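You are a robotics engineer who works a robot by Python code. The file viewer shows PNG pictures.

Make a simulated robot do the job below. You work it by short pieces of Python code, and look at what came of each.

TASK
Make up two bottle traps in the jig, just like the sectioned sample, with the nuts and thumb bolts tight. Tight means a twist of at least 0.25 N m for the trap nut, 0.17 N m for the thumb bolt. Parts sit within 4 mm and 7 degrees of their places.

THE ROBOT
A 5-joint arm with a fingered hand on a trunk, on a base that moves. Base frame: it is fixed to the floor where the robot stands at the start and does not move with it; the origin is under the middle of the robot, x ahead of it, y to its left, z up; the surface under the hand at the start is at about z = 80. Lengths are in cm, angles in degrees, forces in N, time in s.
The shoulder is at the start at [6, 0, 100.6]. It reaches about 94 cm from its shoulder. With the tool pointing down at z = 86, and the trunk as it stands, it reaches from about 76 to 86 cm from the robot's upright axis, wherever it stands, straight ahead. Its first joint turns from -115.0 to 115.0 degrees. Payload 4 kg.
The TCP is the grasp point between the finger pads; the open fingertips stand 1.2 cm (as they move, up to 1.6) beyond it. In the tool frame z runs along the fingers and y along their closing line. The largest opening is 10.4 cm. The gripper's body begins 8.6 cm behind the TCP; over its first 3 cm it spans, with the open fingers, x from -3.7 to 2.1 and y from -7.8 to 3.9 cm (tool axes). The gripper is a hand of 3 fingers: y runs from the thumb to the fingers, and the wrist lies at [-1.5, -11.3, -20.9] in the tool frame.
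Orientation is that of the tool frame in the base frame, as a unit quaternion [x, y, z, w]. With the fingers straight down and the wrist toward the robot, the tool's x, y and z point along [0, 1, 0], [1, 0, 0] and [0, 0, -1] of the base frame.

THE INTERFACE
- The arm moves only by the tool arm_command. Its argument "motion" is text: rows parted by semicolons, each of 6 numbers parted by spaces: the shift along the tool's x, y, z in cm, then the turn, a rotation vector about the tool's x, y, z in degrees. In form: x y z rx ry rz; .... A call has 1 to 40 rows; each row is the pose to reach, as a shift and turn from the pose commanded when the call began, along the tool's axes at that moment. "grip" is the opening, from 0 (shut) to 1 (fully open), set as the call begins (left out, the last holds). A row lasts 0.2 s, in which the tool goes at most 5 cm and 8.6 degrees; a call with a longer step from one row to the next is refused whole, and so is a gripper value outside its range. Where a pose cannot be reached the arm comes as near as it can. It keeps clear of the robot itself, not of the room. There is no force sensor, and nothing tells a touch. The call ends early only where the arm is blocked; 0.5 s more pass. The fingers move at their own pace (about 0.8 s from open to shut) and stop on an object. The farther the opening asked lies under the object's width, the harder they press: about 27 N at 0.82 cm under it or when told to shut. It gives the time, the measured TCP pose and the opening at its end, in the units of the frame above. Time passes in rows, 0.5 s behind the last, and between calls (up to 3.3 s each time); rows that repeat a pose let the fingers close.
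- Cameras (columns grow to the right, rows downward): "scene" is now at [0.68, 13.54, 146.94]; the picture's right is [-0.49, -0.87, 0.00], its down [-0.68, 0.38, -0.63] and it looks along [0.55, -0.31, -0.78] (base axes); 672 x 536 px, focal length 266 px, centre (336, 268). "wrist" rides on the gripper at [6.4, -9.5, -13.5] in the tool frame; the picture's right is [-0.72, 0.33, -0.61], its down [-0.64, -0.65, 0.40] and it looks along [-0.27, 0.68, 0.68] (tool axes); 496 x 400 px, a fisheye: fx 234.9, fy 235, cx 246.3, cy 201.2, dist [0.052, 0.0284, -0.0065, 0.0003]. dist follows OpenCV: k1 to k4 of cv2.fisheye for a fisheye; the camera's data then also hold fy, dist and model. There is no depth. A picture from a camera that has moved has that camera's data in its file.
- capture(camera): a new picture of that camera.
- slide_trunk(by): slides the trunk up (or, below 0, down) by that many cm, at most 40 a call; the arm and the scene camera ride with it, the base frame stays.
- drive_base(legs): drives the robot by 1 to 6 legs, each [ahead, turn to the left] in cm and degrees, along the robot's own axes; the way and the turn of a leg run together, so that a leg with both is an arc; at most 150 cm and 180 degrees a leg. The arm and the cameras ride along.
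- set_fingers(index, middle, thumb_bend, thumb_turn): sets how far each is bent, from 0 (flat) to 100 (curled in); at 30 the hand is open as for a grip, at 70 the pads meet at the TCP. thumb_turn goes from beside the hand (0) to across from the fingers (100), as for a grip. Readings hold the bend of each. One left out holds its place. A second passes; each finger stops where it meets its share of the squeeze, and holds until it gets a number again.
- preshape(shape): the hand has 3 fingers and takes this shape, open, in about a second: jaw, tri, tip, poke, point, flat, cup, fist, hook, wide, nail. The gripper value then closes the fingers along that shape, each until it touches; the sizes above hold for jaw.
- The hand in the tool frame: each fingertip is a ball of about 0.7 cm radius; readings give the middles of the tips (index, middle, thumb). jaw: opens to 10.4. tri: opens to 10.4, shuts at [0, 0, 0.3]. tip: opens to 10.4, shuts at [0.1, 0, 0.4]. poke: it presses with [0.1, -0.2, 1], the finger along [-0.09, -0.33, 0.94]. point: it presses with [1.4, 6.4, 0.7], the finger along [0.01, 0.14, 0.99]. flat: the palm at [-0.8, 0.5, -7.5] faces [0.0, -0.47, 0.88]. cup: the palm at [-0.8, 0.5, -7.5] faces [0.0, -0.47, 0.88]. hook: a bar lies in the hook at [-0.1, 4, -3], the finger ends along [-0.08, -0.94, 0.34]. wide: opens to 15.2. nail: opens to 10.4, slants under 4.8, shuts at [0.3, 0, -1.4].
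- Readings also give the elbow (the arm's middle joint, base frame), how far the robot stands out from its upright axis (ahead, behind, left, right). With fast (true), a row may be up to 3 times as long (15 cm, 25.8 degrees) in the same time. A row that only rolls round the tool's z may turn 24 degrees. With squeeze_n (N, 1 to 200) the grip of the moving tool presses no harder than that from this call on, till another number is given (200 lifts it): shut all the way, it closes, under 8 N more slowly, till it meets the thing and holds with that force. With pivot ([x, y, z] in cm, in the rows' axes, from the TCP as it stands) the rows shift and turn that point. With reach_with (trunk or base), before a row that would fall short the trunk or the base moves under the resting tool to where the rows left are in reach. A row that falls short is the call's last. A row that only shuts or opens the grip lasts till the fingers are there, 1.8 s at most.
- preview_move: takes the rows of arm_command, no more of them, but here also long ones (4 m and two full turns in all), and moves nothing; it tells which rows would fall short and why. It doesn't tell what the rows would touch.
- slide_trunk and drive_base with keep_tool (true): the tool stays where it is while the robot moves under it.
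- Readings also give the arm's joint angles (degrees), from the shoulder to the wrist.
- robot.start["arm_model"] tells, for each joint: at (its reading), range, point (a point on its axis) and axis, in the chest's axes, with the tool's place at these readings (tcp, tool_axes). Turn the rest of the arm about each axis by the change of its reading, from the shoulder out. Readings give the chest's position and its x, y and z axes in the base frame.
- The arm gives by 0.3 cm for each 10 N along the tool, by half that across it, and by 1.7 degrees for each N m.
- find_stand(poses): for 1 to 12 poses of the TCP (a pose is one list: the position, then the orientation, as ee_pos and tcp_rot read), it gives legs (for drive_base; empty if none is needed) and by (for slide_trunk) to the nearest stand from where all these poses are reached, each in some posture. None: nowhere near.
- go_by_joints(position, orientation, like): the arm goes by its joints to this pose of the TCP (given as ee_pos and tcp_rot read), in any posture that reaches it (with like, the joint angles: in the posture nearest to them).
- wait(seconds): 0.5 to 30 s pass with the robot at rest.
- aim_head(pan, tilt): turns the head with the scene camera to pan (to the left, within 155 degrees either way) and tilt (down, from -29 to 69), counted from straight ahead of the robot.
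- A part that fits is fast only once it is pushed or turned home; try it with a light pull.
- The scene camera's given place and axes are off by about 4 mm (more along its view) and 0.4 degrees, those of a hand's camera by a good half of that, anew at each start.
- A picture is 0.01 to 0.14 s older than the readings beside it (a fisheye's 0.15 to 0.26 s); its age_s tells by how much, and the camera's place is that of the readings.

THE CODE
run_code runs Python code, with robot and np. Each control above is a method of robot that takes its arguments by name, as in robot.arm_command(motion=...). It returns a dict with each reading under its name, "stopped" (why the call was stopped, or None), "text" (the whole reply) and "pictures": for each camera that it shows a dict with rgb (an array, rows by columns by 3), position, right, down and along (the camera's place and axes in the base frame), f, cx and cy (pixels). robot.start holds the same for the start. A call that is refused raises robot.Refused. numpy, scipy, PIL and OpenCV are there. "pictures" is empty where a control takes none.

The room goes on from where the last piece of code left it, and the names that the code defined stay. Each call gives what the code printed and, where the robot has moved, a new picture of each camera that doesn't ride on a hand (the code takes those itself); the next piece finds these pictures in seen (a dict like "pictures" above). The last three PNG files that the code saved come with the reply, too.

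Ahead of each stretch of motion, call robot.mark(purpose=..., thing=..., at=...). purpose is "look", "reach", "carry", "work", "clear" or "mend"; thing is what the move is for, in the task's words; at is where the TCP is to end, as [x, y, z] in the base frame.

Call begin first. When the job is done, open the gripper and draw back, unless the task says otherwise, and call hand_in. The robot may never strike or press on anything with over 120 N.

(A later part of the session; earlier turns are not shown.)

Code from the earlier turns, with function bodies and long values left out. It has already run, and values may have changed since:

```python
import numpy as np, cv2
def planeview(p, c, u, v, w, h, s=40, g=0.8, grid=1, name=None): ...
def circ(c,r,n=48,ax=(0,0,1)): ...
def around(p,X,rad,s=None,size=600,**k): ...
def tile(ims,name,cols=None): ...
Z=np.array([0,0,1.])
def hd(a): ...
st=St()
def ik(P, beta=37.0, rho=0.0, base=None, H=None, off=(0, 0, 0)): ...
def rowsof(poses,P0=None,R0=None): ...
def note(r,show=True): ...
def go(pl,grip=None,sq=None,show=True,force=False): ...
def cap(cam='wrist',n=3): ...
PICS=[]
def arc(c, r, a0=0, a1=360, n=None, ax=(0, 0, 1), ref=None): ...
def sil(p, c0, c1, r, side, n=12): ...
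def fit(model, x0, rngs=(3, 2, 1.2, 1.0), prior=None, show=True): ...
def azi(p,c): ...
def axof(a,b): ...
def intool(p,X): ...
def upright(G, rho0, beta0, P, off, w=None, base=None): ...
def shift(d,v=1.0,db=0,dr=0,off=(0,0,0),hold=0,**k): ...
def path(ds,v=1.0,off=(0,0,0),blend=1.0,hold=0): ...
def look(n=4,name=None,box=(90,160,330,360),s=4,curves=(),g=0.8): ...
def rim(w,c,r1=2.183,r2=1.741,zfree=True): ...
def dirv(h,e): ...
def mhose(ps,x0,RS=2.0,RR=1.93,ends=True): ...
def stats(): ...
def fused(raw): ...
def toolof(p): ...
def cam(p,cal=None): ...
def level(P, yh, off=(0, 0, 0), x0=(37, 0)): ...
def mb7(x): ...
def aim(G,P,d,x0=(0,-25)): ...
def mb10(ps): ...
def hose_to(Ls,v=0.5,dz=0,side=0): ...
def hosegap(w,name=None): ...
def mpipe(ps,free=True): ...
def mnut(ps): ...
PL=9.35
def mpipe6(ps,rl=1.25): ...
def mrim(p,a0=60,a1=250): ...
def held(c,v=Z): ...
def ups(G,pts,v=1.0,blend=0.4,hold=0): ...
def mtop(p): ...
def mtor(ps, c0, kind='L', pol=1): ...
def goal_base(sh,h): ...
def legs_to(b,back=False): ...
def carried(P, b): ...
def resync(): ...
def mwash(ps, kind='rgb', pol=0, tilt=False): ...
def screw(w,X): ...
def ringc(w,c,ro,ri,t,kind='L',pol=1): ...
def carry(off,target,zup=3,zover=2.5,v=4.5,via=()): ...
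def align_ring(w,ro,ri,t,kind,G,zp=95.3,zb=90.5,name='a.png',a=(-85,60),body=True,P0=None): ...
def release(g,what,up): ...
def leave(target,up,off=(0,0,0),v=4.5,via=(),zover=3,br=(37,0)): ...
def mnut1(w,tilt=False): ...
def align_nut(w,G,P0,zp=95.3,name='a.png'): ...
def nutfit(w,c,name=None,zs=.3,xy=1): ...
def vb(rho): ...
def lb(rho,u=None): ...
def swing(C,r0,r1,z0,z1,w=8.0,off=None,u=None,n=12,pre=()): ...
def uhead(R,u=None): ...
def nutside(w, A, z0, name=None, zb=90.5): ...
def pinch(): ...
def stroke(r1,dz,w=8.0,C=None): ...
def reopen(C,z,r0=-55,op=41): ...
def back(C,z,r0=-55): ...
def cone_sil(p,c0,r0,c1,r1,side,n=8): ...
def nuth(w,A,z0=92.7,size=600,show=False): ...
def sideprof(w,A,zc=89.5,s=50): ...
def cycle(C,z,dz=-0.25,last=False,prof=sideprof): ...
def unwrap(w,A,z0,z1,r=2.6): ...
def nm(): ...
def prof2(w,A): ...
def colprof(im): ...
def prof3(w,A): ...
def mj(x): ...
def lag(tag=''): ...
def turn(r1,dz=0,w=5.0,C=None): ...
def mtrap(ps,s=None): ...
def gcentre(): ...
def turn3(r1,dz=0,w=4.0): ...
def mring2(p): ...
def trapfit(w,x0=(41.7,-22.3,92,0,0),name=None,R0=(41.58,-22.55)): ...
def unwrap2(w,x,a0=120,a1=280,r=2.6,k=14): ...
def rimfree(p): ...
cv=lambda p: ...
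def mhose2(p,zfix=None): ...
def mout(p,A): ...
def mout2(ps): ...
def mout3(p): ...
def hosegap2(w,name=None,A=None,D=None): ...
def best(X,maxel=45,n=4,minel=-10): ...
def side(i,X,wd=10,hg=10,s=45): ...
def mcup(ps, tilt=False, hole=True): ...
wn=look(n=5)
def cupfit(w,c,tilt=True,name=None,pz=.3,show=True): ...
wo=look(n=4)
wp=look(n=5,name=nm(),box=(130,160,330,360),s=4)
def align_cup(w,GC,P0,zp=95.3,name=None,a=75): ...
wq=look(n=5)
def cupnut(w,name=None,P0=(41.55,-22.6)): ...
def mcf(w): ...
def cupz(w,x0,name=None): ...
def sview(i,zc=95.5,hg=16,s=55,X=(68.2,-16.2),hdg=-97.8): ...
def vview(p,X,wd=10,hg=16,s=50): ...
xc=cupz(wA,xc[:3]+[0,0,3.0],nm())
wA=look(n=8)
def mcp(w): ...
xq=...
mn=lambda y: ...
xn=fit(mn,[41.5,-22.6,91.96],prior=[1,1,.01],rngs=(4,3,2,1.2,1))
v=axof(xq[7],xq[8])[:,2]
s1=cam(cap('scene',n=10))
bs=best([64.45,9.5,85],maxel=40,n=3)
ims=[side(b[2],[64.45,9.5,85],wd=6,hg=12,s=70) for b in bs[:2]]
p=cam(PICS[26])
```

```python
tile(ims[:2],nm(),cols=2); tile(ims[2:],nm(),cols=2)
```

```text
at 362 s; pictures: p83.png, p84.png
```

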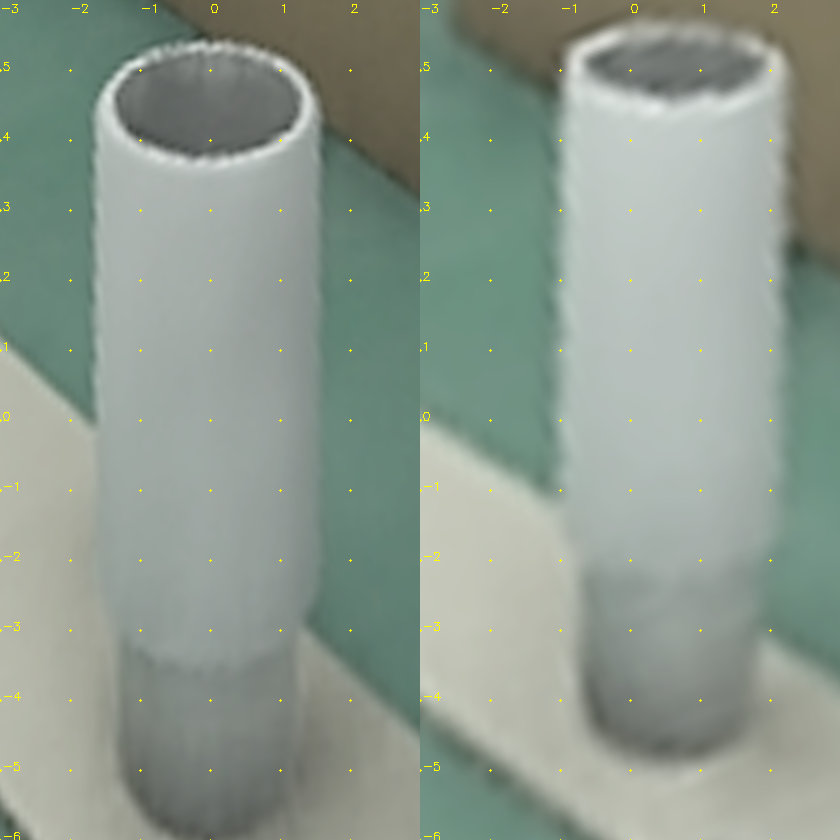

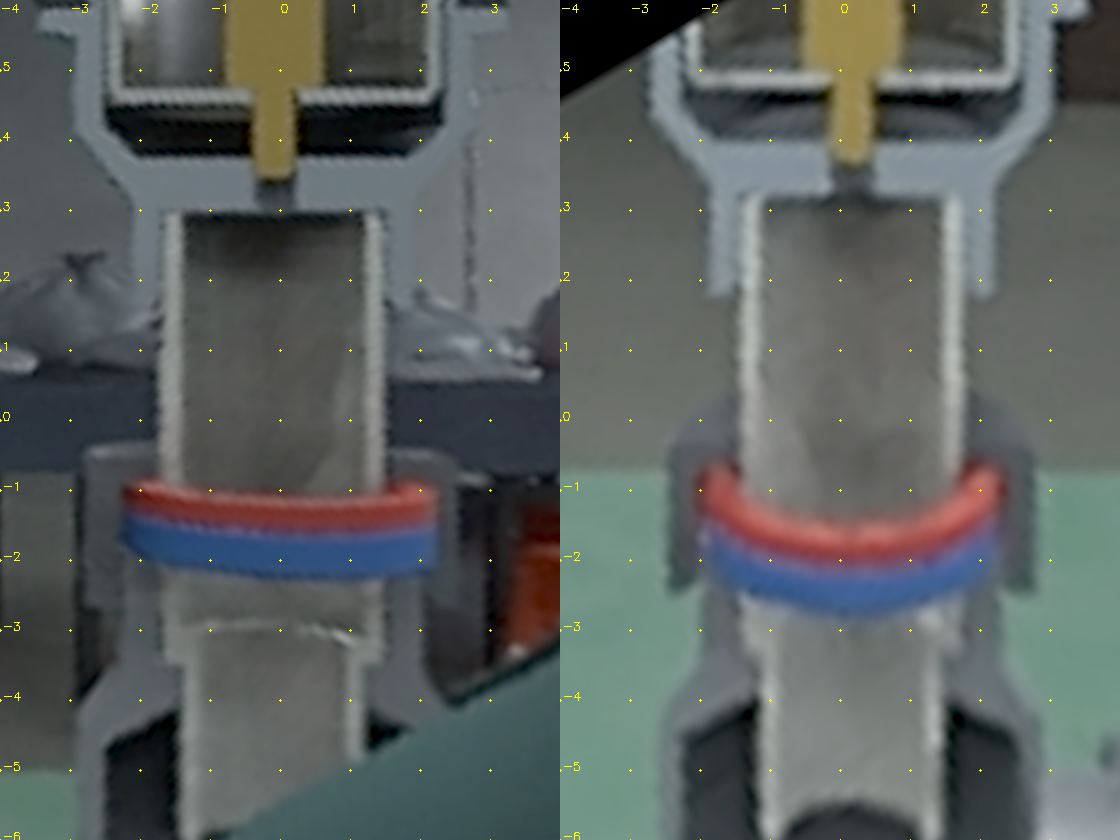

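```python
robot.mark(purpose='mend',thing='pipe with cup (slid up out of the nut)',at=[41.5,-22.4,95.2])
r=robot.slide_trunk(by=-4,keep_tool=True); note(r); resync()
wB=look(n=6)
def cuppipe(w,x0,L=9.3,name=None,pl_=0.5):
    x1=fit(mcf(w),list(x0[:3])+[3.39,2.5,0.2,2.14]+list(x0[7:9]),prior=[1,1,.5,.002,.01,.01,.02,6,6],rngs=(4,3,2,1.2,1))
    x2=fit(mcp(w),list(x1)+[L],prior=[1,1,.5,.002,.01,.01,.005,6,6,pl_],rngs=(4,3,2,1.2,1))
    mn=lambda y:[(w,arc(y[:3],2.603,azi(w,y)+70,azi(w,y)+290),'rgb',0),(w,arc([y[0],y[1],y[2]-2.33],2.603,azi(w,y)+110,azi(w,y)+250),'L',1)]
    xn=fit(mn,[41.45,-22.6,91.96],prior=[1,1,.01],rngs=(4,3,2,1.2,1),show=False)
    v=axof(x2[7],x2[8])[:,2]; print('shoulder',(x2[:3]-v*x2[9]).round(2),'nut',xn.round(2),'cup in tool',intool(w,x2[:3]))
    if name: around(w,[41.4,-22.6,95.5],7,size=1000,name=name,curves=[k[1][0] for k in mcp(w)(x2)+mn(xn)]+[circ(xn,1.67)],g=0.7)
    return x1,x2,xn
x1,x2,xn=cuppipe(wB,xq,name=nm())
```

```text
t 364.1 stopped None ee [41.49, -22.22, 99.25] err [-0.08 -0.02  0.02] rot err [ 0.1  0.1 -0.2] w 3.91 bend [58.0, 58.0, 50.0, 100.0] q [ -8.   -1.1 144.9  -0.8   0.2] H 112.71
resync [-0.01 -0.04  0.11] [ 0.11  0.01 -0.23] 0.09
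tool [ 41.46 -22.3   99.29] minus cmd [-0.1  -0.05 -0.05] [-0.05  0.09  0.03] tips [[0.6, 2.22, 0.32], [-1.08, 2.24, 0.38], [-0.05, -2.92, 0.18]]
fit [ 41.539 -22.722 102.438   3.39    2.492   0.197   2.078   1.205   4.353] sd [0.014 0.004 0.017 0.001 0.005 0.005 0.01  0.114 0.087] n 59 med 0.09 per curve [(10, 33), (14, 25), (7, 33), (10, 12), (9, 16)]
fit [ 41.528 -22.72  102.453   3.39    2.487   0.195   2.078   1.142   4.409   9.262] sd [0.016 0.004 0.018 0.001 0.005 0.006 0.003 0.048 0.087 0.027] n 93 med 0.11 per curve [(10, 33), (14, 25), (7, 33), (10, 12), (9, 16), (21, 21), (11, 12), (1, 12)]
shoulder [ 40.82 -22.54  93.22] nut [ 41.24 -22.69  91.96] cup in tool [-0.398 -0.139 -3.162]
at 364 s; pictures: scene, p85.png
```

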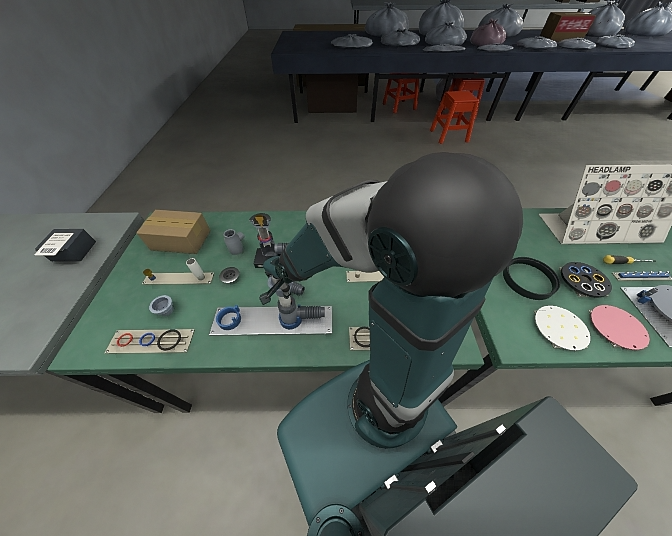

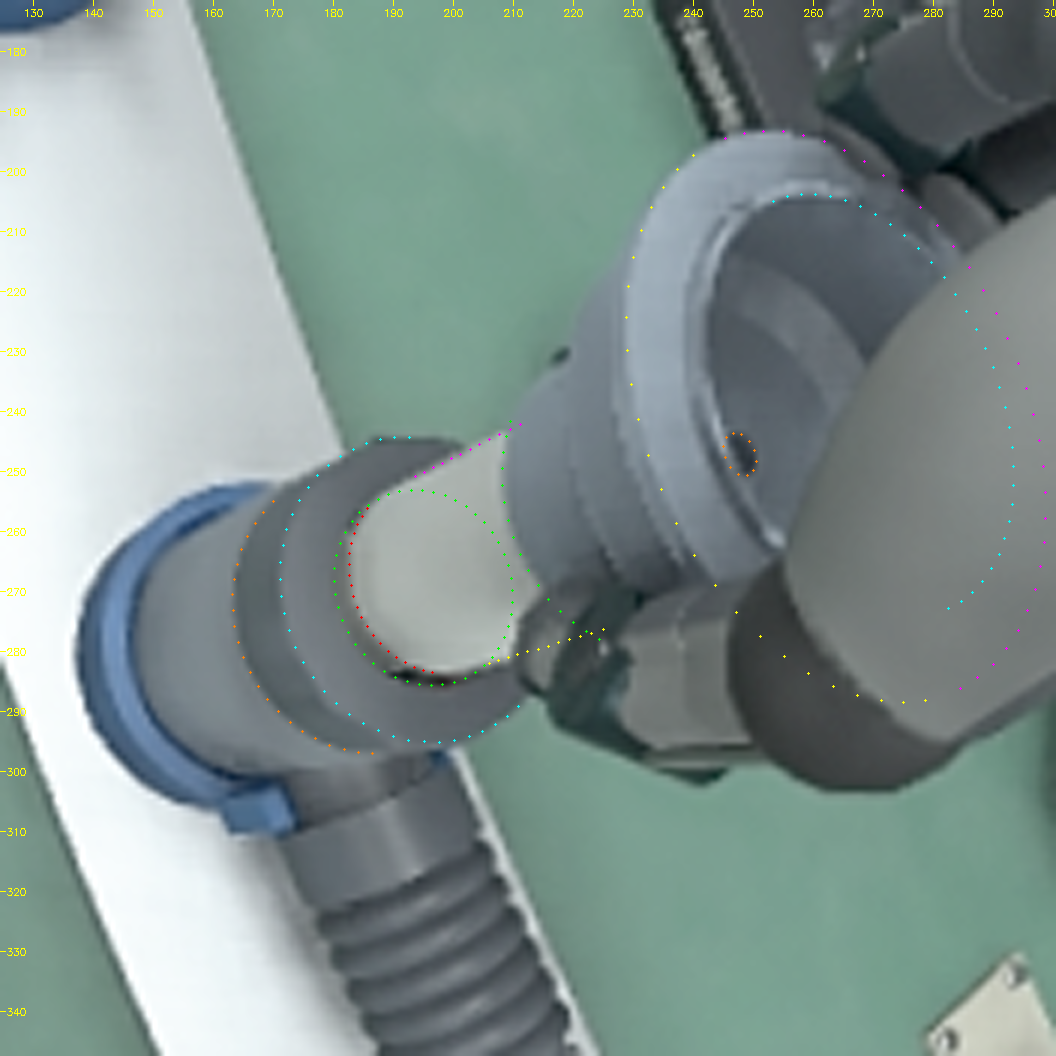

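```python
print(r['text'][:900])
Pt,Rt=toolof(wB); v=axof(x2[7],x2[8])[:,2]; sh=x2[:3]-v*x2[9]
G=dict(c=Rt.T@(sh-Pt),v=Rt.T@v)
for z in (93.1,92.0,90.5,89.0,88.6):
    b,rho=upright(G,st.rho,st.beta,[41.5,-22.57,z],G['c']); k=ik([41.5,-22.57,z],b,rho,off=G['c']); print(z,round(b,1),round(rho,1),k['q'].round(1),k['P'].round(2))
```

```text
t: 364.1
ee_pos: [41.49, -22.22, 99.25]
tcp_rot: [0.514, 0.858, 0.0, -0.001]
gripper_width: 3.91
shape: jaw
bend: [58.0, 58.0, 50.0, 100.0]
fingertips: [[0.6, 2.22, 0.32], [-1.08, 2.24, 0.38], [-0.05, -2.92, 0.18]]
joint angles: [-8.0, -1.1, 0.0, 144.9, 0.0, -0.8, 0.2]
elbow: [11.19, -40.41, 146.66]
out of reach, approached as far as the arm can: row 1
trunk travel left (down, up): [-64.0, 35.0]
robot x, y, heading: [3.12, -43.71, 20.2]
stands out: [50.0, 28.6, 32.6, 32.6]
chest position: [2.81, -43.88, 112.71]
chest axes: [[0.9383, 0.3459, -0.0001], [-0.3459, 0.9383, -0.0001], [0.0, 0.0001, 1.0]]
head pan, tilt: [-29.3, 51.2]
93.1 40.4 -4.6 [ -8.5  -1.  146.7  -6.1  -4.6] [ 41.65 -22.2   99.2 ]
92.0 40.4 -4.6 [ -8.5   1.1 147.2  -8.6  -4.6] [ 41.65 -22.2   98.1 ]
90.5 40.4 -4.6 [ -8.5   3.9 147.7 -12.   -4.6] [ 41.65 -22.2   96.6 ]
89.0 40.4 -4.6 [ -8.5   7.  148.  -15.4  -4.6] [ 41.65 -22.2   95.1 ]
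88.6 40.4 -4.6 [ -8.5   7.8 148.1 -16.2  -4.6] [ 41.65 -22.2   94.7 ]
at 364 s; pictures: none, as the robot has not moved
```

```python
pl=ups(G,[(41.5,-22.57,93.4)],v=0.5)
pv=robot.preview_move(motion=rowsof([(k['P'],k['R']) for k in pl])); print(pv['text'][:300],pl[-1]['q'],len(pl))
if 'every row' in pv['text']:
    go(pl,force=True); lag()
    wC=look(n=6); Pt,Rt=toolof(wC); vv=Rt@G['v']; top=Pt+Rt@G['c']+vv*9.27
    x1,x2,xn=cuppipe(wC,list(top)+[0]*4+[0,0],name=nm(),pl_=.05)
```

```text
every row is in reach
fingertips at the last pose, as now bent (base frame): [[43.3, -20.5, 99.3], [44.1, -22.0, 99.3], [39.2, -23.8, 99.1]] [ -8.469  -1.487 146.575  -5.472  -4.6  ] 2
t 364.9 stopped None ee [41.65, -22.3, 99.48] err [ 0.   -0.1  -0.02] rot err [-0.1 -0.   0. ] w 3.89 bend [58.0, 59.0, 50.0, 100.0] q [ -8.5  -1.9 146.8  -5.4  -4.6] H 112.71
 dq [-0.03 -0.41  0.23  0.07 -0.  ] dP [ 0.   -0.1  -0.02] tips [0.6, 2.22, 0.32] [-0.05, -2.92, 0.18] w 3.89
tool [ 41.62 -22.2   99.55] minus cmd [-0.03 -0.    0.05] [-0.   -0.03  0.04] tips [[0.6, 2.22, 0.32], [-1.08, 2.24, 0.38], [-0.05, -2.92, 0.18]]
fit [ 41.472 -22.592 102.715   3.39    2.496   0.197   2.097   0.633   0.375] sd [0.02  0.006 0.02  0.001 0.006 0.006 0.012 0.163 0.101] n 55 med 0.12 per curve [(9, 33), (14, 25), (6, 33), (8, 12), (9, 16)]
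fit [ 41.459 -22.589 102.73    3.39    2.491   0.194   2.097   0.499   0.437   9.31 ] sd [0.021 0.007 0.02  0.001 0.007 0.007 0.003 0.071 0.089 0.025] n 89 med 0.14 per curve [(9, 33), (14, 25), (6, 33), (8, 12), (9, 16), (21, 21), (11, 12), (1, 12)]
shoulder [ 41.39 -22.51  93.42] nut [ 41.71 -22.58  91.96] cup in tool [-0.409 -0.155 -3.179]
at 365 s; pictures: scene, p86.png
```

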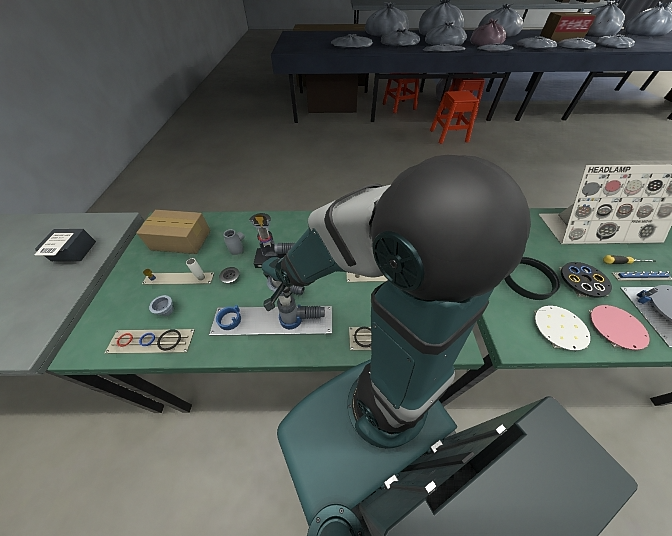

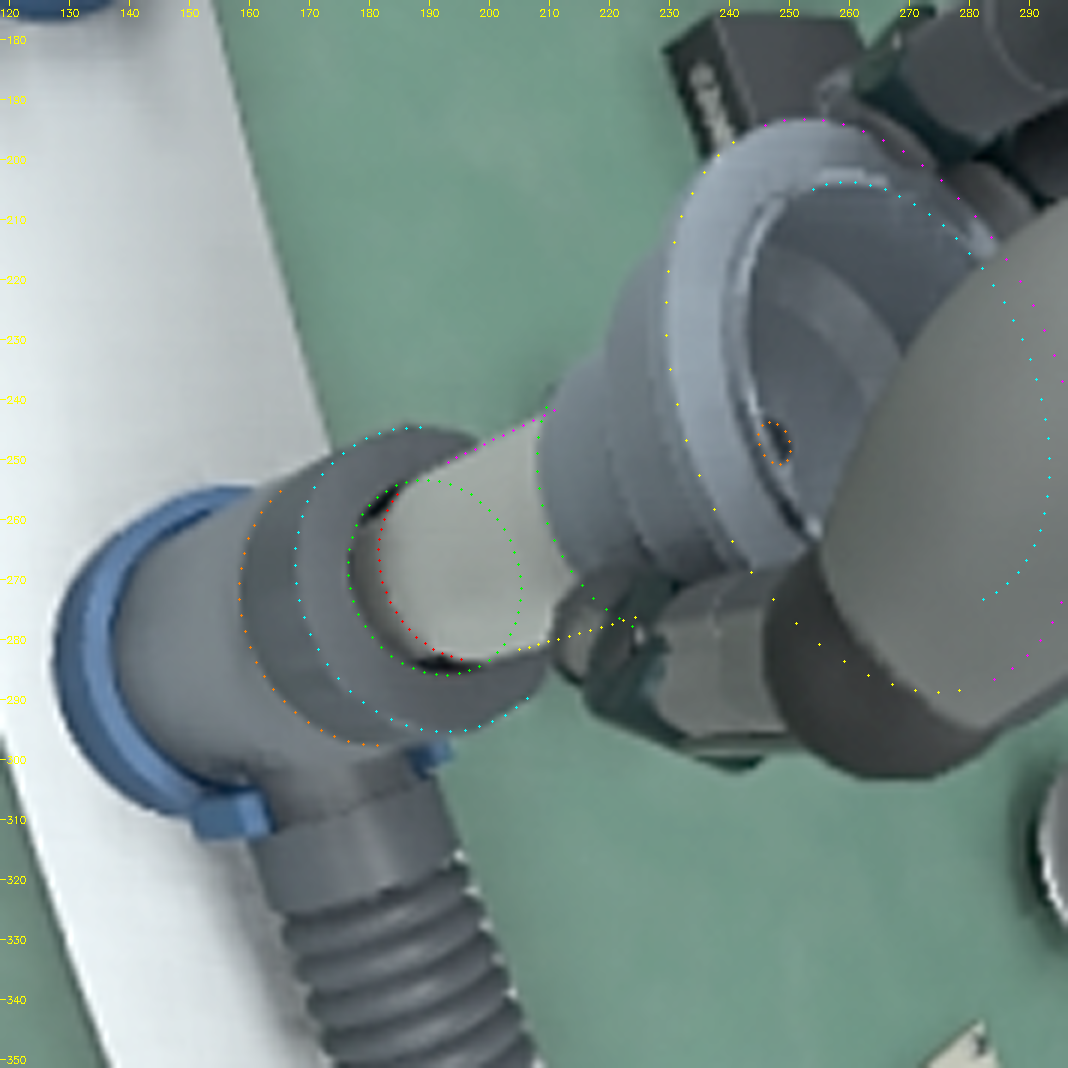

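```python
go(shift((0.2,-0.05,-0.75),v=0.5),force=True); lag()
wD=look(n=6); Pt,Rt=toolof(wD); vv=Rt@G['v']; top=Pt+Rt@G['c']+vv*9.27
x1,x2,xn=cuppipe(wD,list(top)+[0]*4+[0.5,0.4],name=nm(),pl_=.05)
```

```text
t 366.1 stopped None ee [41.87, -22.33, 98.73] err [ 0.02 -0.08 -0.02] rot err [-0.1 -0.   0.1] w 3.92 bend [58.0, 59.0, 50.0, 100.0] q [ -8.3  -0.2 146.8  -7.   -4.7] H 112.71
 dq [-0.04 -0.28  0.15  0.12 -0.1 ] dP [ 0.02 -0.08 -0.02] tips [0.6, 2.22, 0.32] [-0.05, -2.92, 0.18] w 3.92
tool [ 41.83 -22.23  98.77] minus cmd [-0.02  0.02  0.03] [-0.07 -0.05  0.12] tips [[0.6, 2.22, 0.32], [-1.03, 2.24, 0.38], [-0.05, -2.92, 0.18]]
fit [ 41.781 -22.596 101.835   3.39    2.49    0.199   2.054   1.102   1.176] sd [0.026 0.006 0.027 0.001 0.008 0.005 0.014 0.157 0.102] n 56 med 0.11 per curve [(10, 33), (14, 25), (6, 33), (8, 12), (9, 16)]
fit [ 41.742 -22.599 101.876   3.39    2.486   0.198   2.054   0.877   1.276   9.298] sd [0.019 0.006 0.019 0.001 0.005 0.005 0.003 0.05  0.073 0.019] n 89 med 0.11 per curve [(10, 33), (14, 25), (6, 33), (7, 12), (9, 16), (20, 21), (11, 12), (2, 12)]
shoulder [ 41.53 -22.46  92.58] nut [ 41.57 -22.54  91.96] cup in tool [-0.43  -0.091 -3.095]
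at 366 s; pictures: scene, p87.png
```

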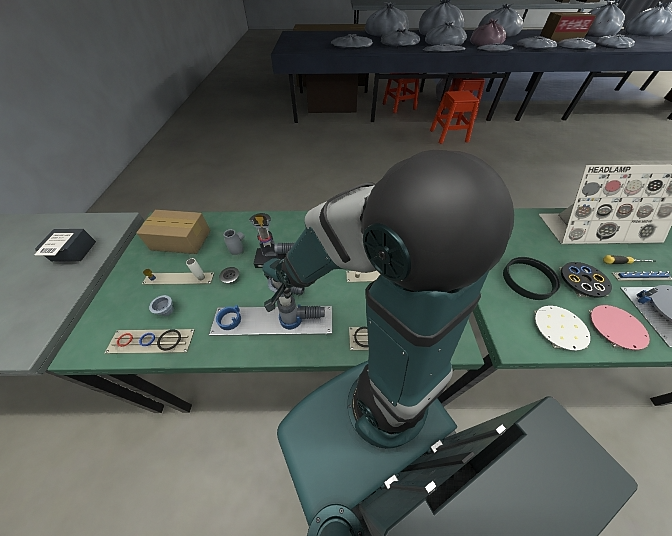

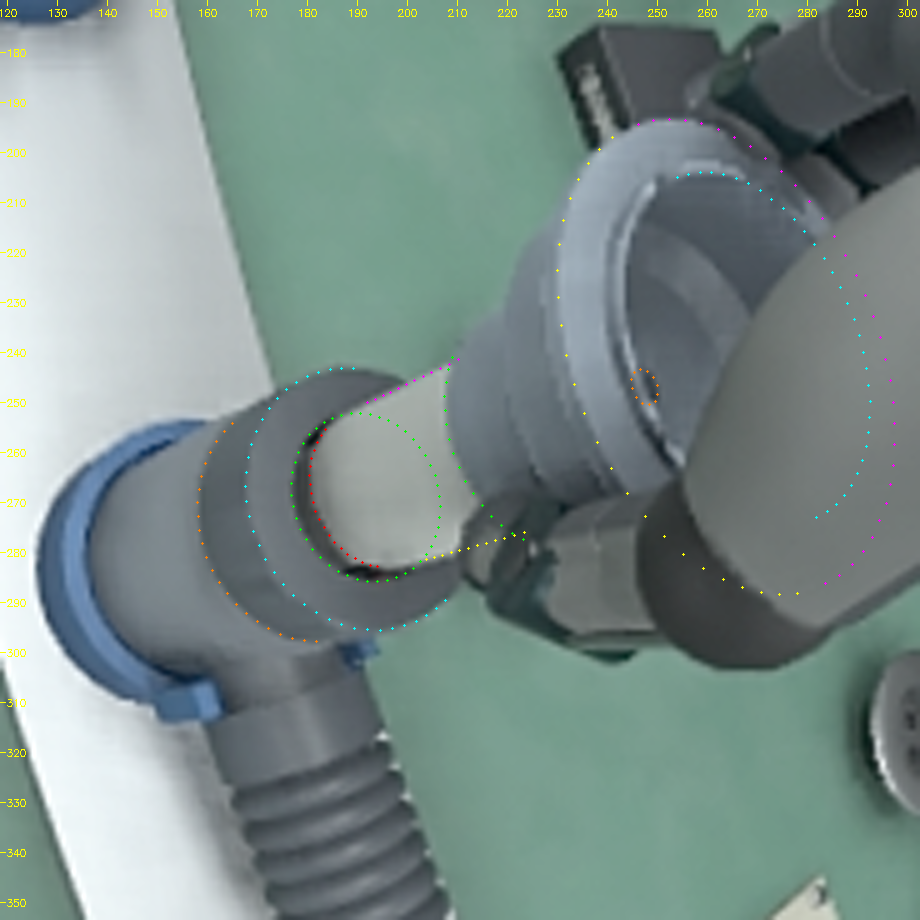

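```python
def trunk(by):
    H0=st.H; r=robot.slide_trunk(by=by); st.P=st.P+[0,0,by]; note(r); print('H',H0,'->',st.H)
trunk(-1.3); lag()
wE=look(n=4); Pt,Rt=toolof(wE); vv=Rt@G['v']; top=Pt+Rt@G['c']+vv*9.27
xc=cupz(wE,top,nm()); trapfit(wE,x0=(41.57,-22.55,91.96,0,0));
```

```text
t 366.9 stopped None ee [41.95, -22.17, 97.84] err [0.1  0.08 0.39] rot err [ 0.  -0.3  0.1] w 3.83 bend [60.0, 60.0, 51.0, 100.0] q [ -8.3  -0.6 146.5  -6.5  -4.7] H 111.48
H 112.71 -> 111.48
 dq [-0.04 -0.81 -0.18  0.77 -0.1 ] dP [0.1  0.08 0.39] tips [0.51, 2.14, 0.37] [-0.07, -2.88, 0.13] w 3.83
tool [ 41.97 -22.19  97.9 ] minus cmd [0.13 0.06 0.45] [-0.01 -0.18  0.11] tips [[0.51, 2.14, 0.37], [-0.97, 2.01, 0.3], [-0.07, -2.88, 0.13]]
cup [ 41.84 -22.71 101.31] tilt [1.3 1.2] in tool [-0.555 -0.183 -3.407] r [2.56 2.23 2.74]
fit [ 41.453 -22.549  92.142   1.251  -0.549] sd [0.029 0.006 0.057 0.182 0.336] n 114 med 0.2 per curve [(21, 21), (18, 18), (22, 23), (12, 12), (11, 12), (11, 12), (8, 12), (6, 12)]
fit [ 41.723 -22.592   3.085   3.601] sd [0.012 0.007 0.011 0.01 ] n 55 med 0.1 per curve [(22, 22), (9, 9), (20, 20)]
top [ 41.45 -22.55  92.14] axis [-0.01  -0.022  1.   ] at ring [ 41.54 -22.36  83.44] ring [ 41.72 -22.59   3.09   3.6 ] in tool [ 0.357 -1.021  6.846]
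at 367 s; pictures: scene, p88.png
```

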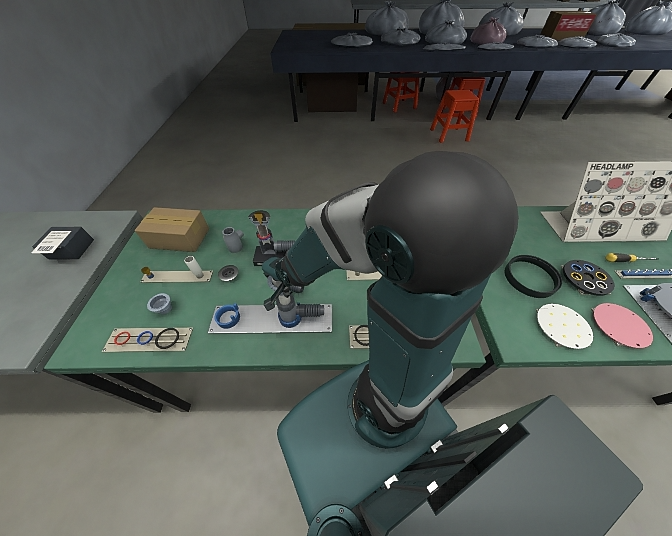

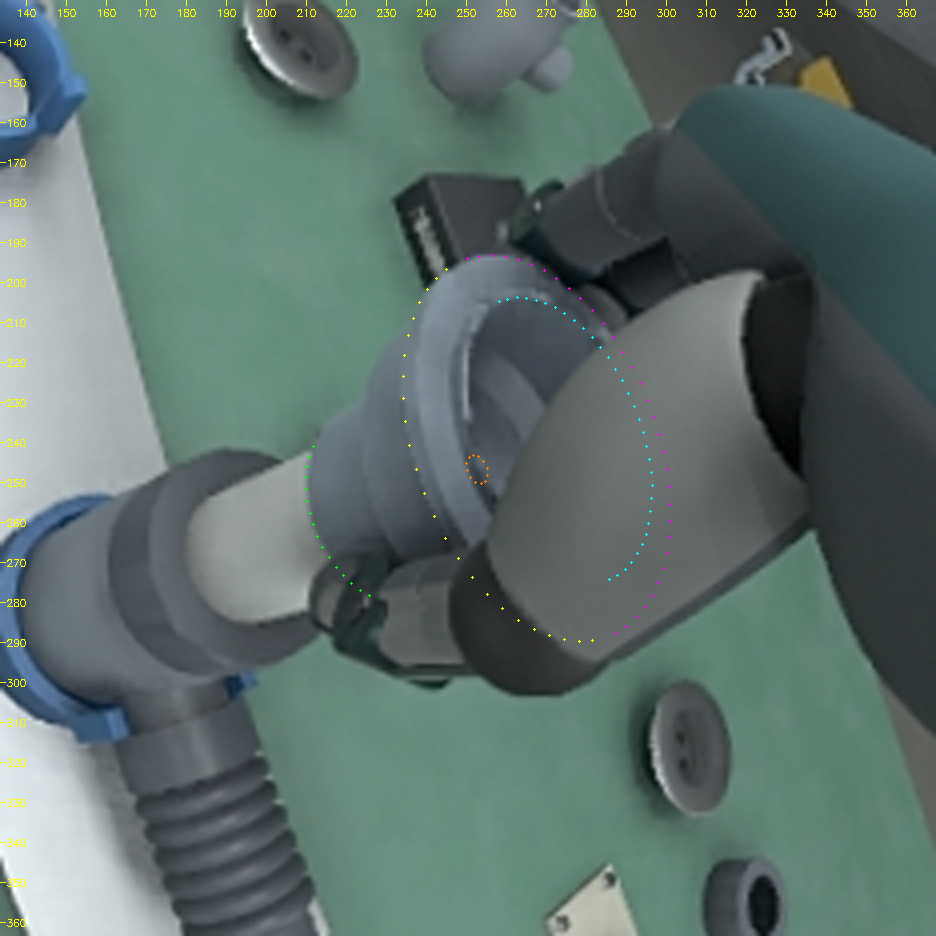

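```python
wE=look(n=8)
def shoulderfit(w,zs,name=None,zn=91.96):
    mn=lambda y:[(w,arc(y[:3],2.603,azi(w,y)-110,azi(w,y)-45),'rgb',0),(w,arc(y[:3],2.603,azi(w,y)+45,azi(w,y)+110),'rgb',0),(w,arc(y[:3],2.603,azi(w,y)+115,azi(w,y)+245),'L',-1),(w,arc([y[0],y[1],y[2]-2.33],2.603,azi(w,y)+110,azi(w,y)+250),'L',1)]
    xn=fit(mn,[41.55,-22.6,zn],prior=[1,1,.002],rngs=(4,3,2,1.2,1))
    def mp(y):
        c=np.array([y[0],y[1],zs]); v=axof(y[2],y[3])[:,2]; az=azi(w,c)
        return [(w,arc(c,1.555,az+110,az+250,ax=v),'L',-1)]+[(w,sil(w,c+v*.3,c+v*3.6,1.555,s),'rgb',0) for s in (1,-1)]+[(w,arc(c+v*5.05,2.04,az+135,az+225,ax=v),'L',1)]
    xp=fit(mp,[41.6,-22.55,0,0],prior=[1,1,4,4],rngs=(4,3,2,1.2,1))
    print('pipe-nut',(xp[:2]-xn[:2]).round(2),'tilt',xp[2:].round(1))
    if name: around(w,xn+[0,0,1.5],4.5,size=1000,name=name,curves=[k[1][0] for k in mp(xp)+mn(xn)]+[circ(xn,1.67)],g=0.7)
    return xp,xn
xp,xn=shoulderfit(wE,91.98,nm()); shoulderfit(wD,92.55); shoulderfit(wD,92.3);
```

```text
tool [ 41.97 -22.19  97.9 ] minus cmd [0.13 0.06 0.45] [-0.01 -0.18  0.11] tips [[0.51, 2.14, 0.37], [-0.97, 2.01, 0.3], [-0.07, -2.88, 0.13]]
fit [ 41.559 -22.54   91.96 ] sd [0.007 0.008 0.002] n 54 med 0.18 per curve [(4, 10), (10, 10), (15, 21), (22, 23)]
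fit [ 41.376 -22.504   0.983   3.96 ] sd [0.007 0.006 0.172 0.116] n 51 med 0.11 per curve [(23, 23), (4, 12), (12, 12), (8, 15)]
pipe-nut [-0.18  0.04] tilt [1. 4.]
fit [ 41.573 -22.535  91.96 ] sd [0.008 0.009 0.002] n 58 med 0.18 per curve [(5, 10), (10, 10), (18, 21), (22, 23)]
fit [ 41.546 -22.472   0.502   1.522] sd [0.008 0.005 0.162 0.108] n 51 med 0.1 per curve [(22, 23), (4, 12), (12, 12), (9, 15)]
pipe-nut [-0.03  0.06] tilt [0.5 1.5]
fit [ 41.573 -22.535  91.96 ] sd [0.008 0.009 0.002] n 58 med 0.18 per curve [(5, 10), (10, 10), (18, 21), (22, 23)]
fit [ 41.673 -22.48    0.267   2.098] sd [0.013 0.009 0.247 0.173] n 51 med 0.16 per curve [(22, 23), (4, 12), (12, 12), (9, 15)]
pipe-nut [0.1  0.06] tilt [0.3 2.1]
at 367 s; pictures: p89.png
```

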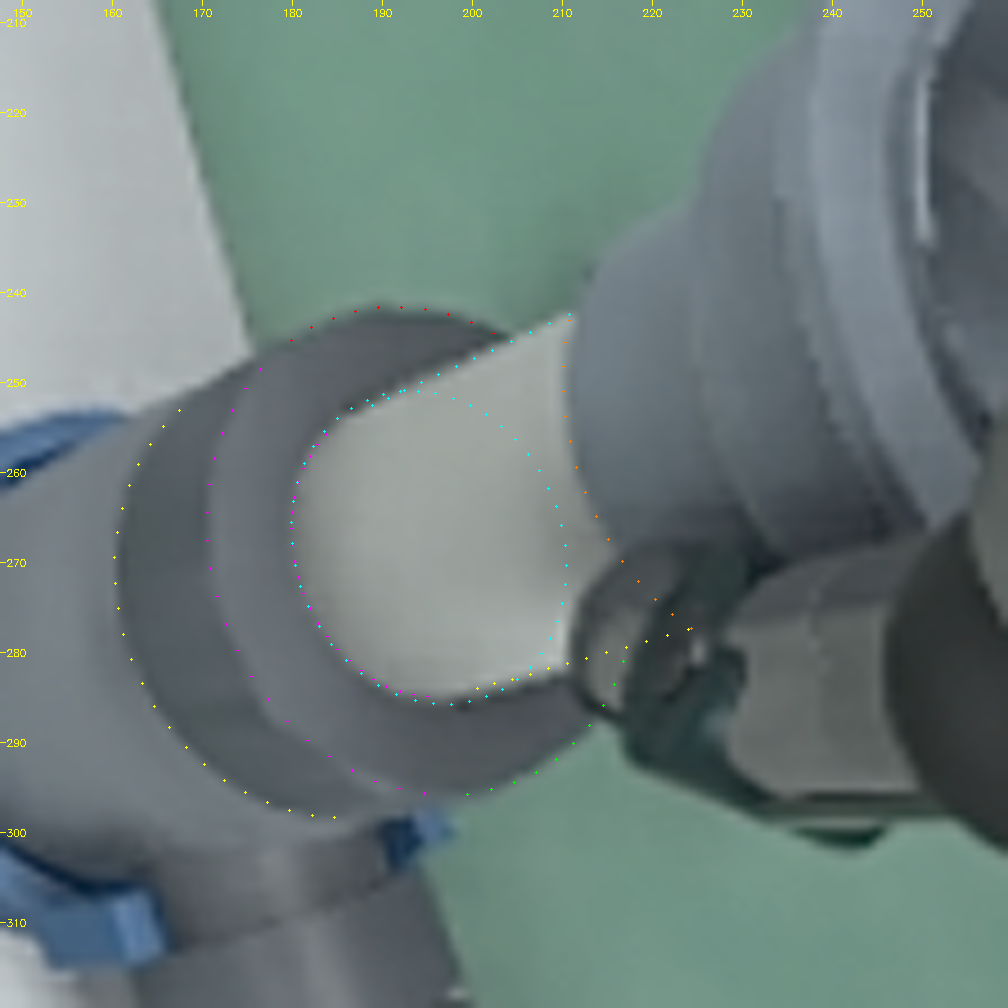

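```python
go(path([(0.0,0,0.6,0.5),(0.15,-0.04,0.75,0.3)],blend=0.05),force=True,show=False); lag(); print(st.r['fingertips'])
wF=look(n=8)
xc=cupz(wF,[41.9,-22.7,101.6])
for zs in (92.1,92.3): xp,xn=shoulderfit(wF,zs,nm() if zs>92.2 else None)
```

```text
dq [ 0.01 -0.11  0.04 -0.05 -0.2 ] dP [-0.02  0.05  0.06] tips [0.51, 2.14, 0.37] [-0.03, -2.9, 0.24] w 3.79
[[0.51, 2.14, 0.37], [-0.97, 2.01, 0.3], [-0.03, -2.9, 0.24]]
tool [ 42.06 -22.26  98.25] minus cmd [0.06 0.03 0.05] [-0.14 -0.12  0.11] tips [[0.51, 2.14, 0.37], [-0.97, 2.01, 0.3], [-0.03, -2.9, 0.24]]
cup [ 41.85 -22.79 101.65] tilt [1.8 1.8] in tool [-0.53  -0.255 -3.399] r [2.61 2.31 2.69]
fit [ 41.706 -22.593  91.96 ] sd [0.004 0.005 0.001] n 56 med 0.11 per curve [(4, 10), (9, 10), (18, 21), (22, 23)]
fit [ 41.413 -22.491   1.168   5.241] sd [0.006 0.006 0.175 0.105] n 51 med 0.1 per curve [(23, 23), (4, 12), (12, 12), (8, 15)]
pipe-nut [-0.29  0.1 ] tilt [1.2 5.2]
fit [ 41.706 -22.593  91.96 ] sd [0.004 0.005 0.001] n 56 med 0.11 per curve [(4, 10), (9, 10), (18, 21), (22, 23)]
fit [ 41.315 -22.481   1.444   4.679] sd [0.006 0.005 0.181 0.101] n 51 med 0.11 per curve [(23, 23), (4, 12), (12, 12), (8, 15)]
pipe-nut [-0.39  0.11] tilt [1.4 4.7]
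at 368 s; pictures: scene, p90.png
```

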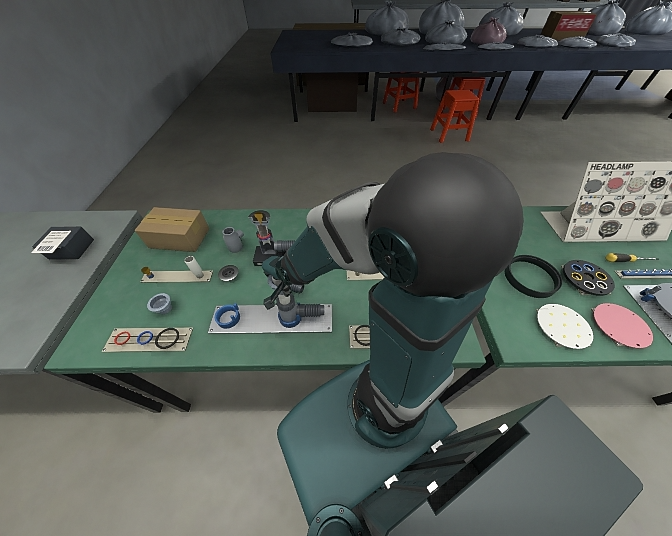

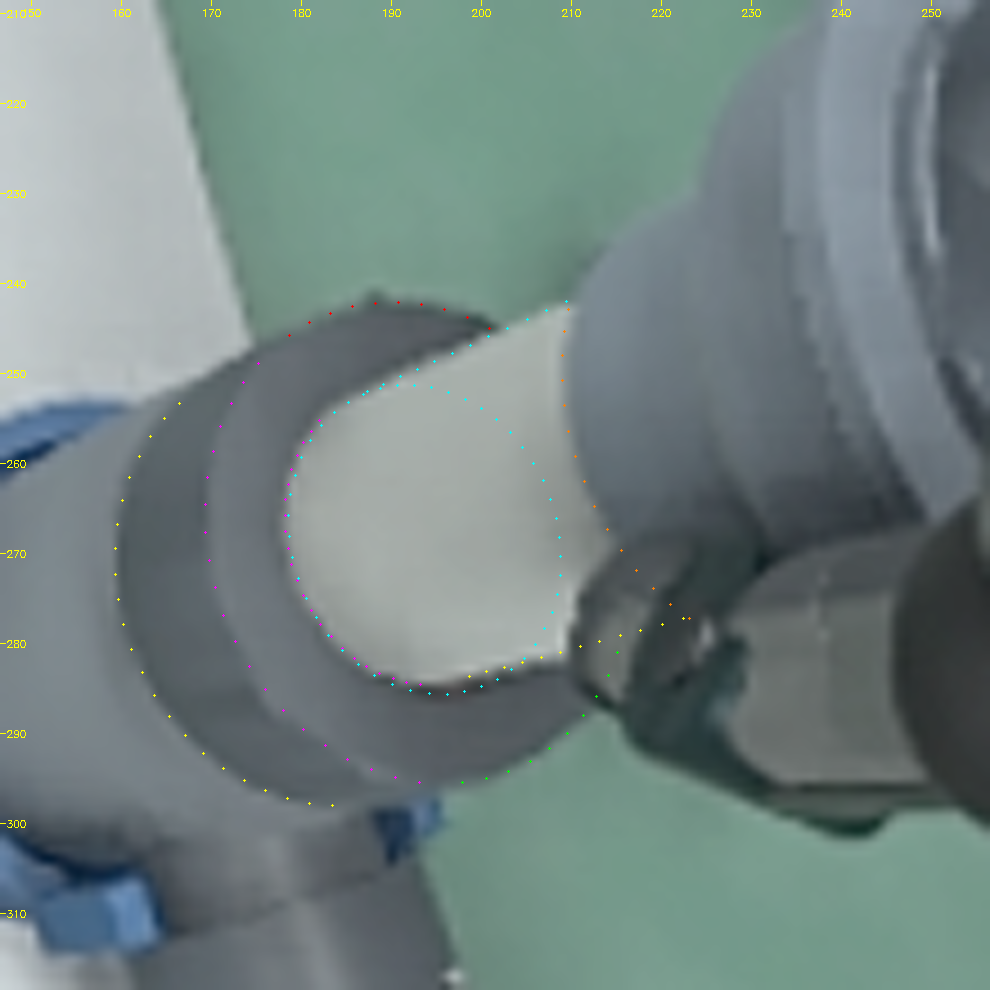

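```python
def mcupfull(w,sock=True,hole=True):
    # x: top centre(3), tilt(2), flange r, rim t, lip ri, lip h, floor d, bowl r, bowl d, socket r, socket d
    def m(x):
        c=np.array(x[:3]); v=axof(x[3],x[4])[:,2]; az=azi(w,c)
        o=[(w,arc(c,x[5],az-100,az+100,ax=v),'rgb',0),(w,arc(c,x[5],az+110,az+250,ax=v),'L',-1),(w,arc(c+v*x[8],x[7],az-100,az+100,ax=v),'L',1),
           (w,arc(c-v*x[11],x[10],az+125,az+235,ax=v),'rgb',0),(w,arc(c-v*x[13],x[12],az+115,az+240,ax=v),'rgb',0),(w,arc(c-v*1.5,x[7],az-80,az+80,ax=v),'L',-1)]
        if hole: o.append((w,arc(c-v*x[9],0.27,ax=v,n=12),'L',1))
        return o
    return m
X0=[3.39,0.25,2.5,0.2,2.1,2.87,1.65,2.04,4.25]
ims=[]
for nme,p,c in (('wn',wn,[84.9,-58.91,84.33]),('wo',wo,[84.93,-58.9,84.33])):
    m=mcupfull(p); x=fit(m,c+[0,0]+X0,prior=[1,1,.2,.01,.01,.002,.01,.03,.03,.1,.005,.2,.005,.3],rngs=(3,2,1.2,1))
    ims.append(around(p,x[:3]-Z*1.5,4.5,size=800,curves=[k[1][0] for k in m(x)],g=0.8))
    print(nme,'mcf'); fit(mcf(p),c+[3.39,2.5,0.2,2.14,0,0],prior=[1,1,.5,.002,.01,.01,.02,6,6],rngs=(3,2,1.2,1))
tile(ims,nm(),cols=2)
def piperad(w,c,z0,z1):
    def m(y):
        cc=np.array([c[0],y[0],0.]); return [(w,sil(w,cc+Z*z0,cc+Z*z1,y[1],s,10),'L',-1) for s in (1,-1)]
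    return fit(m,[c[1],1.555],prior=[1,.3],rngs=(3,2,1.2,1),show=False)
print('in place: wp',piperad(wp,[41.49,-22.56],92.4,93.8),'wq',piperad(wq,[41.52,-22.6],92.4,93.6))
print('wC @41.39',piperad(wC,[41.39,-22.51],93.7,95.0),'wD @41.55',piperad(wD,[41.55,-22.47],92.9,94.2))
```

```text
fit [ 84.909 -58.91   84.339   0.001   0.      3.39    0.25    2.383   0.362   2.144   2.87    1.859   2.04    4.375] sd [0.022 0.016 0.034 0.009 0.009 0.002 0.009 0.012 0.021 0.03  0.004 0.026 0.004 0.03 ] n 113 med 0.17 per curve [(15, 33), (15, 23), (11, 33), (13, 18), (15, 20), (18, 26), (12, 12)]
wn mcf
fit [ 84.849 -58.873  84.434   3.39    2.505   0.203   2.138   0.644   0.066] sd [0.018 0.012 0.032 0.002 0.007 0.008 0.015 0.189 0.215] n 81 med 0.15 per curve [(14, 33), (16, 25), (15, 33), (12, 12), (15, 16)]
fit [ 84.996 -58.948  84.184   0.      0.001   3.39    0.25    2.395   0.382   2.136   2.87    1.872   2.04    4.472] sd [0.036 0.026 0.063 0.01  0.01  0.002 0.01  0.018 0.023 0.038 0.005 0.035 0.005 0.038] n 114 med 0.21 per curve [(15, 33), (14, 23), (14, 33), (12, 18), (15, 20), (19, 26), (11, 12)]
wo mcf
fit [ 84.83  -58.826  84.483   3.39    2.505   0.204   2.137   0.755   0.763] sd [0.017 0.011 0.028 0.001 0.006 0.007 0.013 0.135 0.203] n 78 med 0.13 per curve [(14, 33), (15, 25), (15, 33), (12, 12), (13, 16)]
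in place: wp [-22.526   1.607] wq [-22.607   1.592]
wC @41.39 [-22.532   1.551] wD @41.55 [-22.487   1.558]
at 368 s; pictures: p91.png
```

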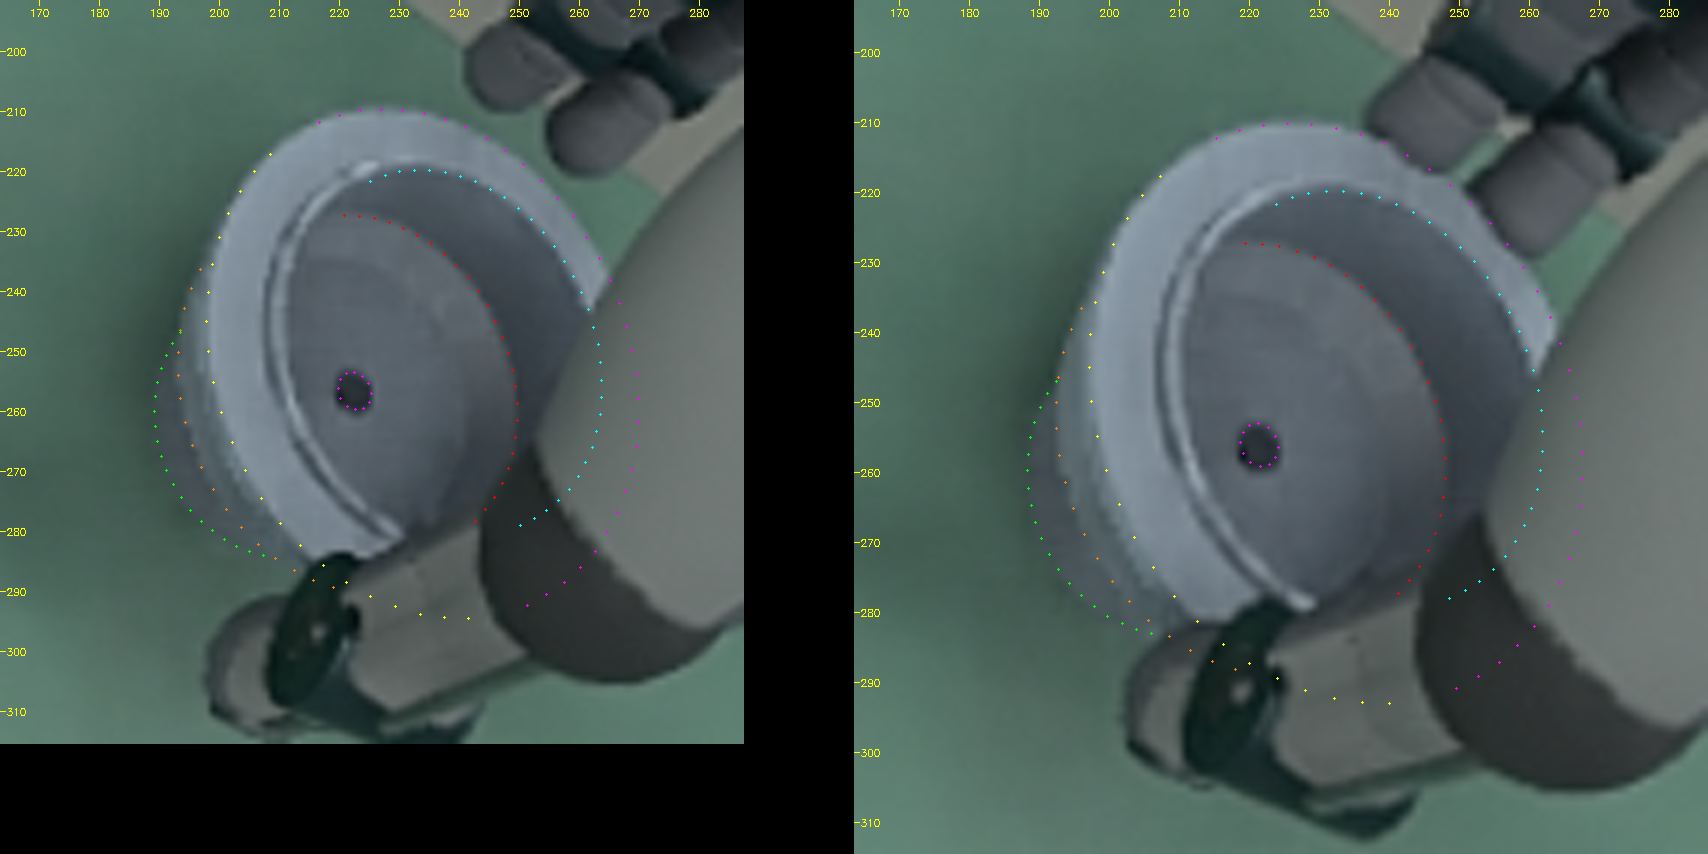

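```python
go(path([(0.42,-0.2,0.0,0.3),(0.39,-0.19,-0.55,0.25)],blend=0.05),force=True,show=False); lag(); print(st.r['fingertips'])
wG=look(n=6)
xp,xn=shoulderfit(wG,91.96,nm()); trapfit(wG,x0=(42.0,-22.7,91.96,1,2));
```

```text
dq [-0.01 -0.49  0.01  0.46 -0.2 ] dP [0.02 0.23 0.35] tips [0.51, 2.14, 0.37] [-0.03, -2.9, 0.24] w 3.79
[[0.51, 2.14, 0.37], [-0.97, 2.01, 0.3], [-0.03, -2.9, 0.24]]
tool [ 42.42 -22.43  97.96] minus cmd [0.04 0.05 0.31] [-0.2  -0.12  0.2 ] tips [[0.51, 2.14, 0.37], [-0.97, 2.01, 0.3], [-0.03, -2.9, 0.24]]
fit [ 41.779 -22.622  91.96 ] sd [0.013 0.014 0.003] n 56 med 0.27 per curve [(3, 10), (10, 10), (18, 21), (22, 23)]
fit [ 41.778 -22.649   1.035  -0.092] sd [0.016 0.01  0.284 0.23 ] n 46 med 0.17 per curve [(23, 23), (4, 12), (12, 12), (3, 15)]
pipe-nut [-0.   -0.03] tilt [ 1.  -0.1]
fit [ 41.648 -22.642  92.274   0.78    0.896] sd [0.033 0.008 0.068 0.16  0.354] n 112 med 0.21 per curve [(21, 21), (14, 18), (22, 23), (12, 12), (10, 12), (11, 12), (11, 12), (6, 12)]
fit [ 41.751 -22.592   3.108   3.632] sd [0.012 0.007 0.011 0.01 ] n 53 med 0.1 per curve [(22, 22), (7, 9), (20, 20)]
top [ 41.65 -22.64  92.27] axis [ 0.016 -0.014  1.   ] at ring [ 41.51 -22.52  83.58] ring [ 41.75 -22.59   3.11   3.63] in tool [ 0.628 -1.171  6.752]
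at 369 s; pictures: scene, p92.png
```

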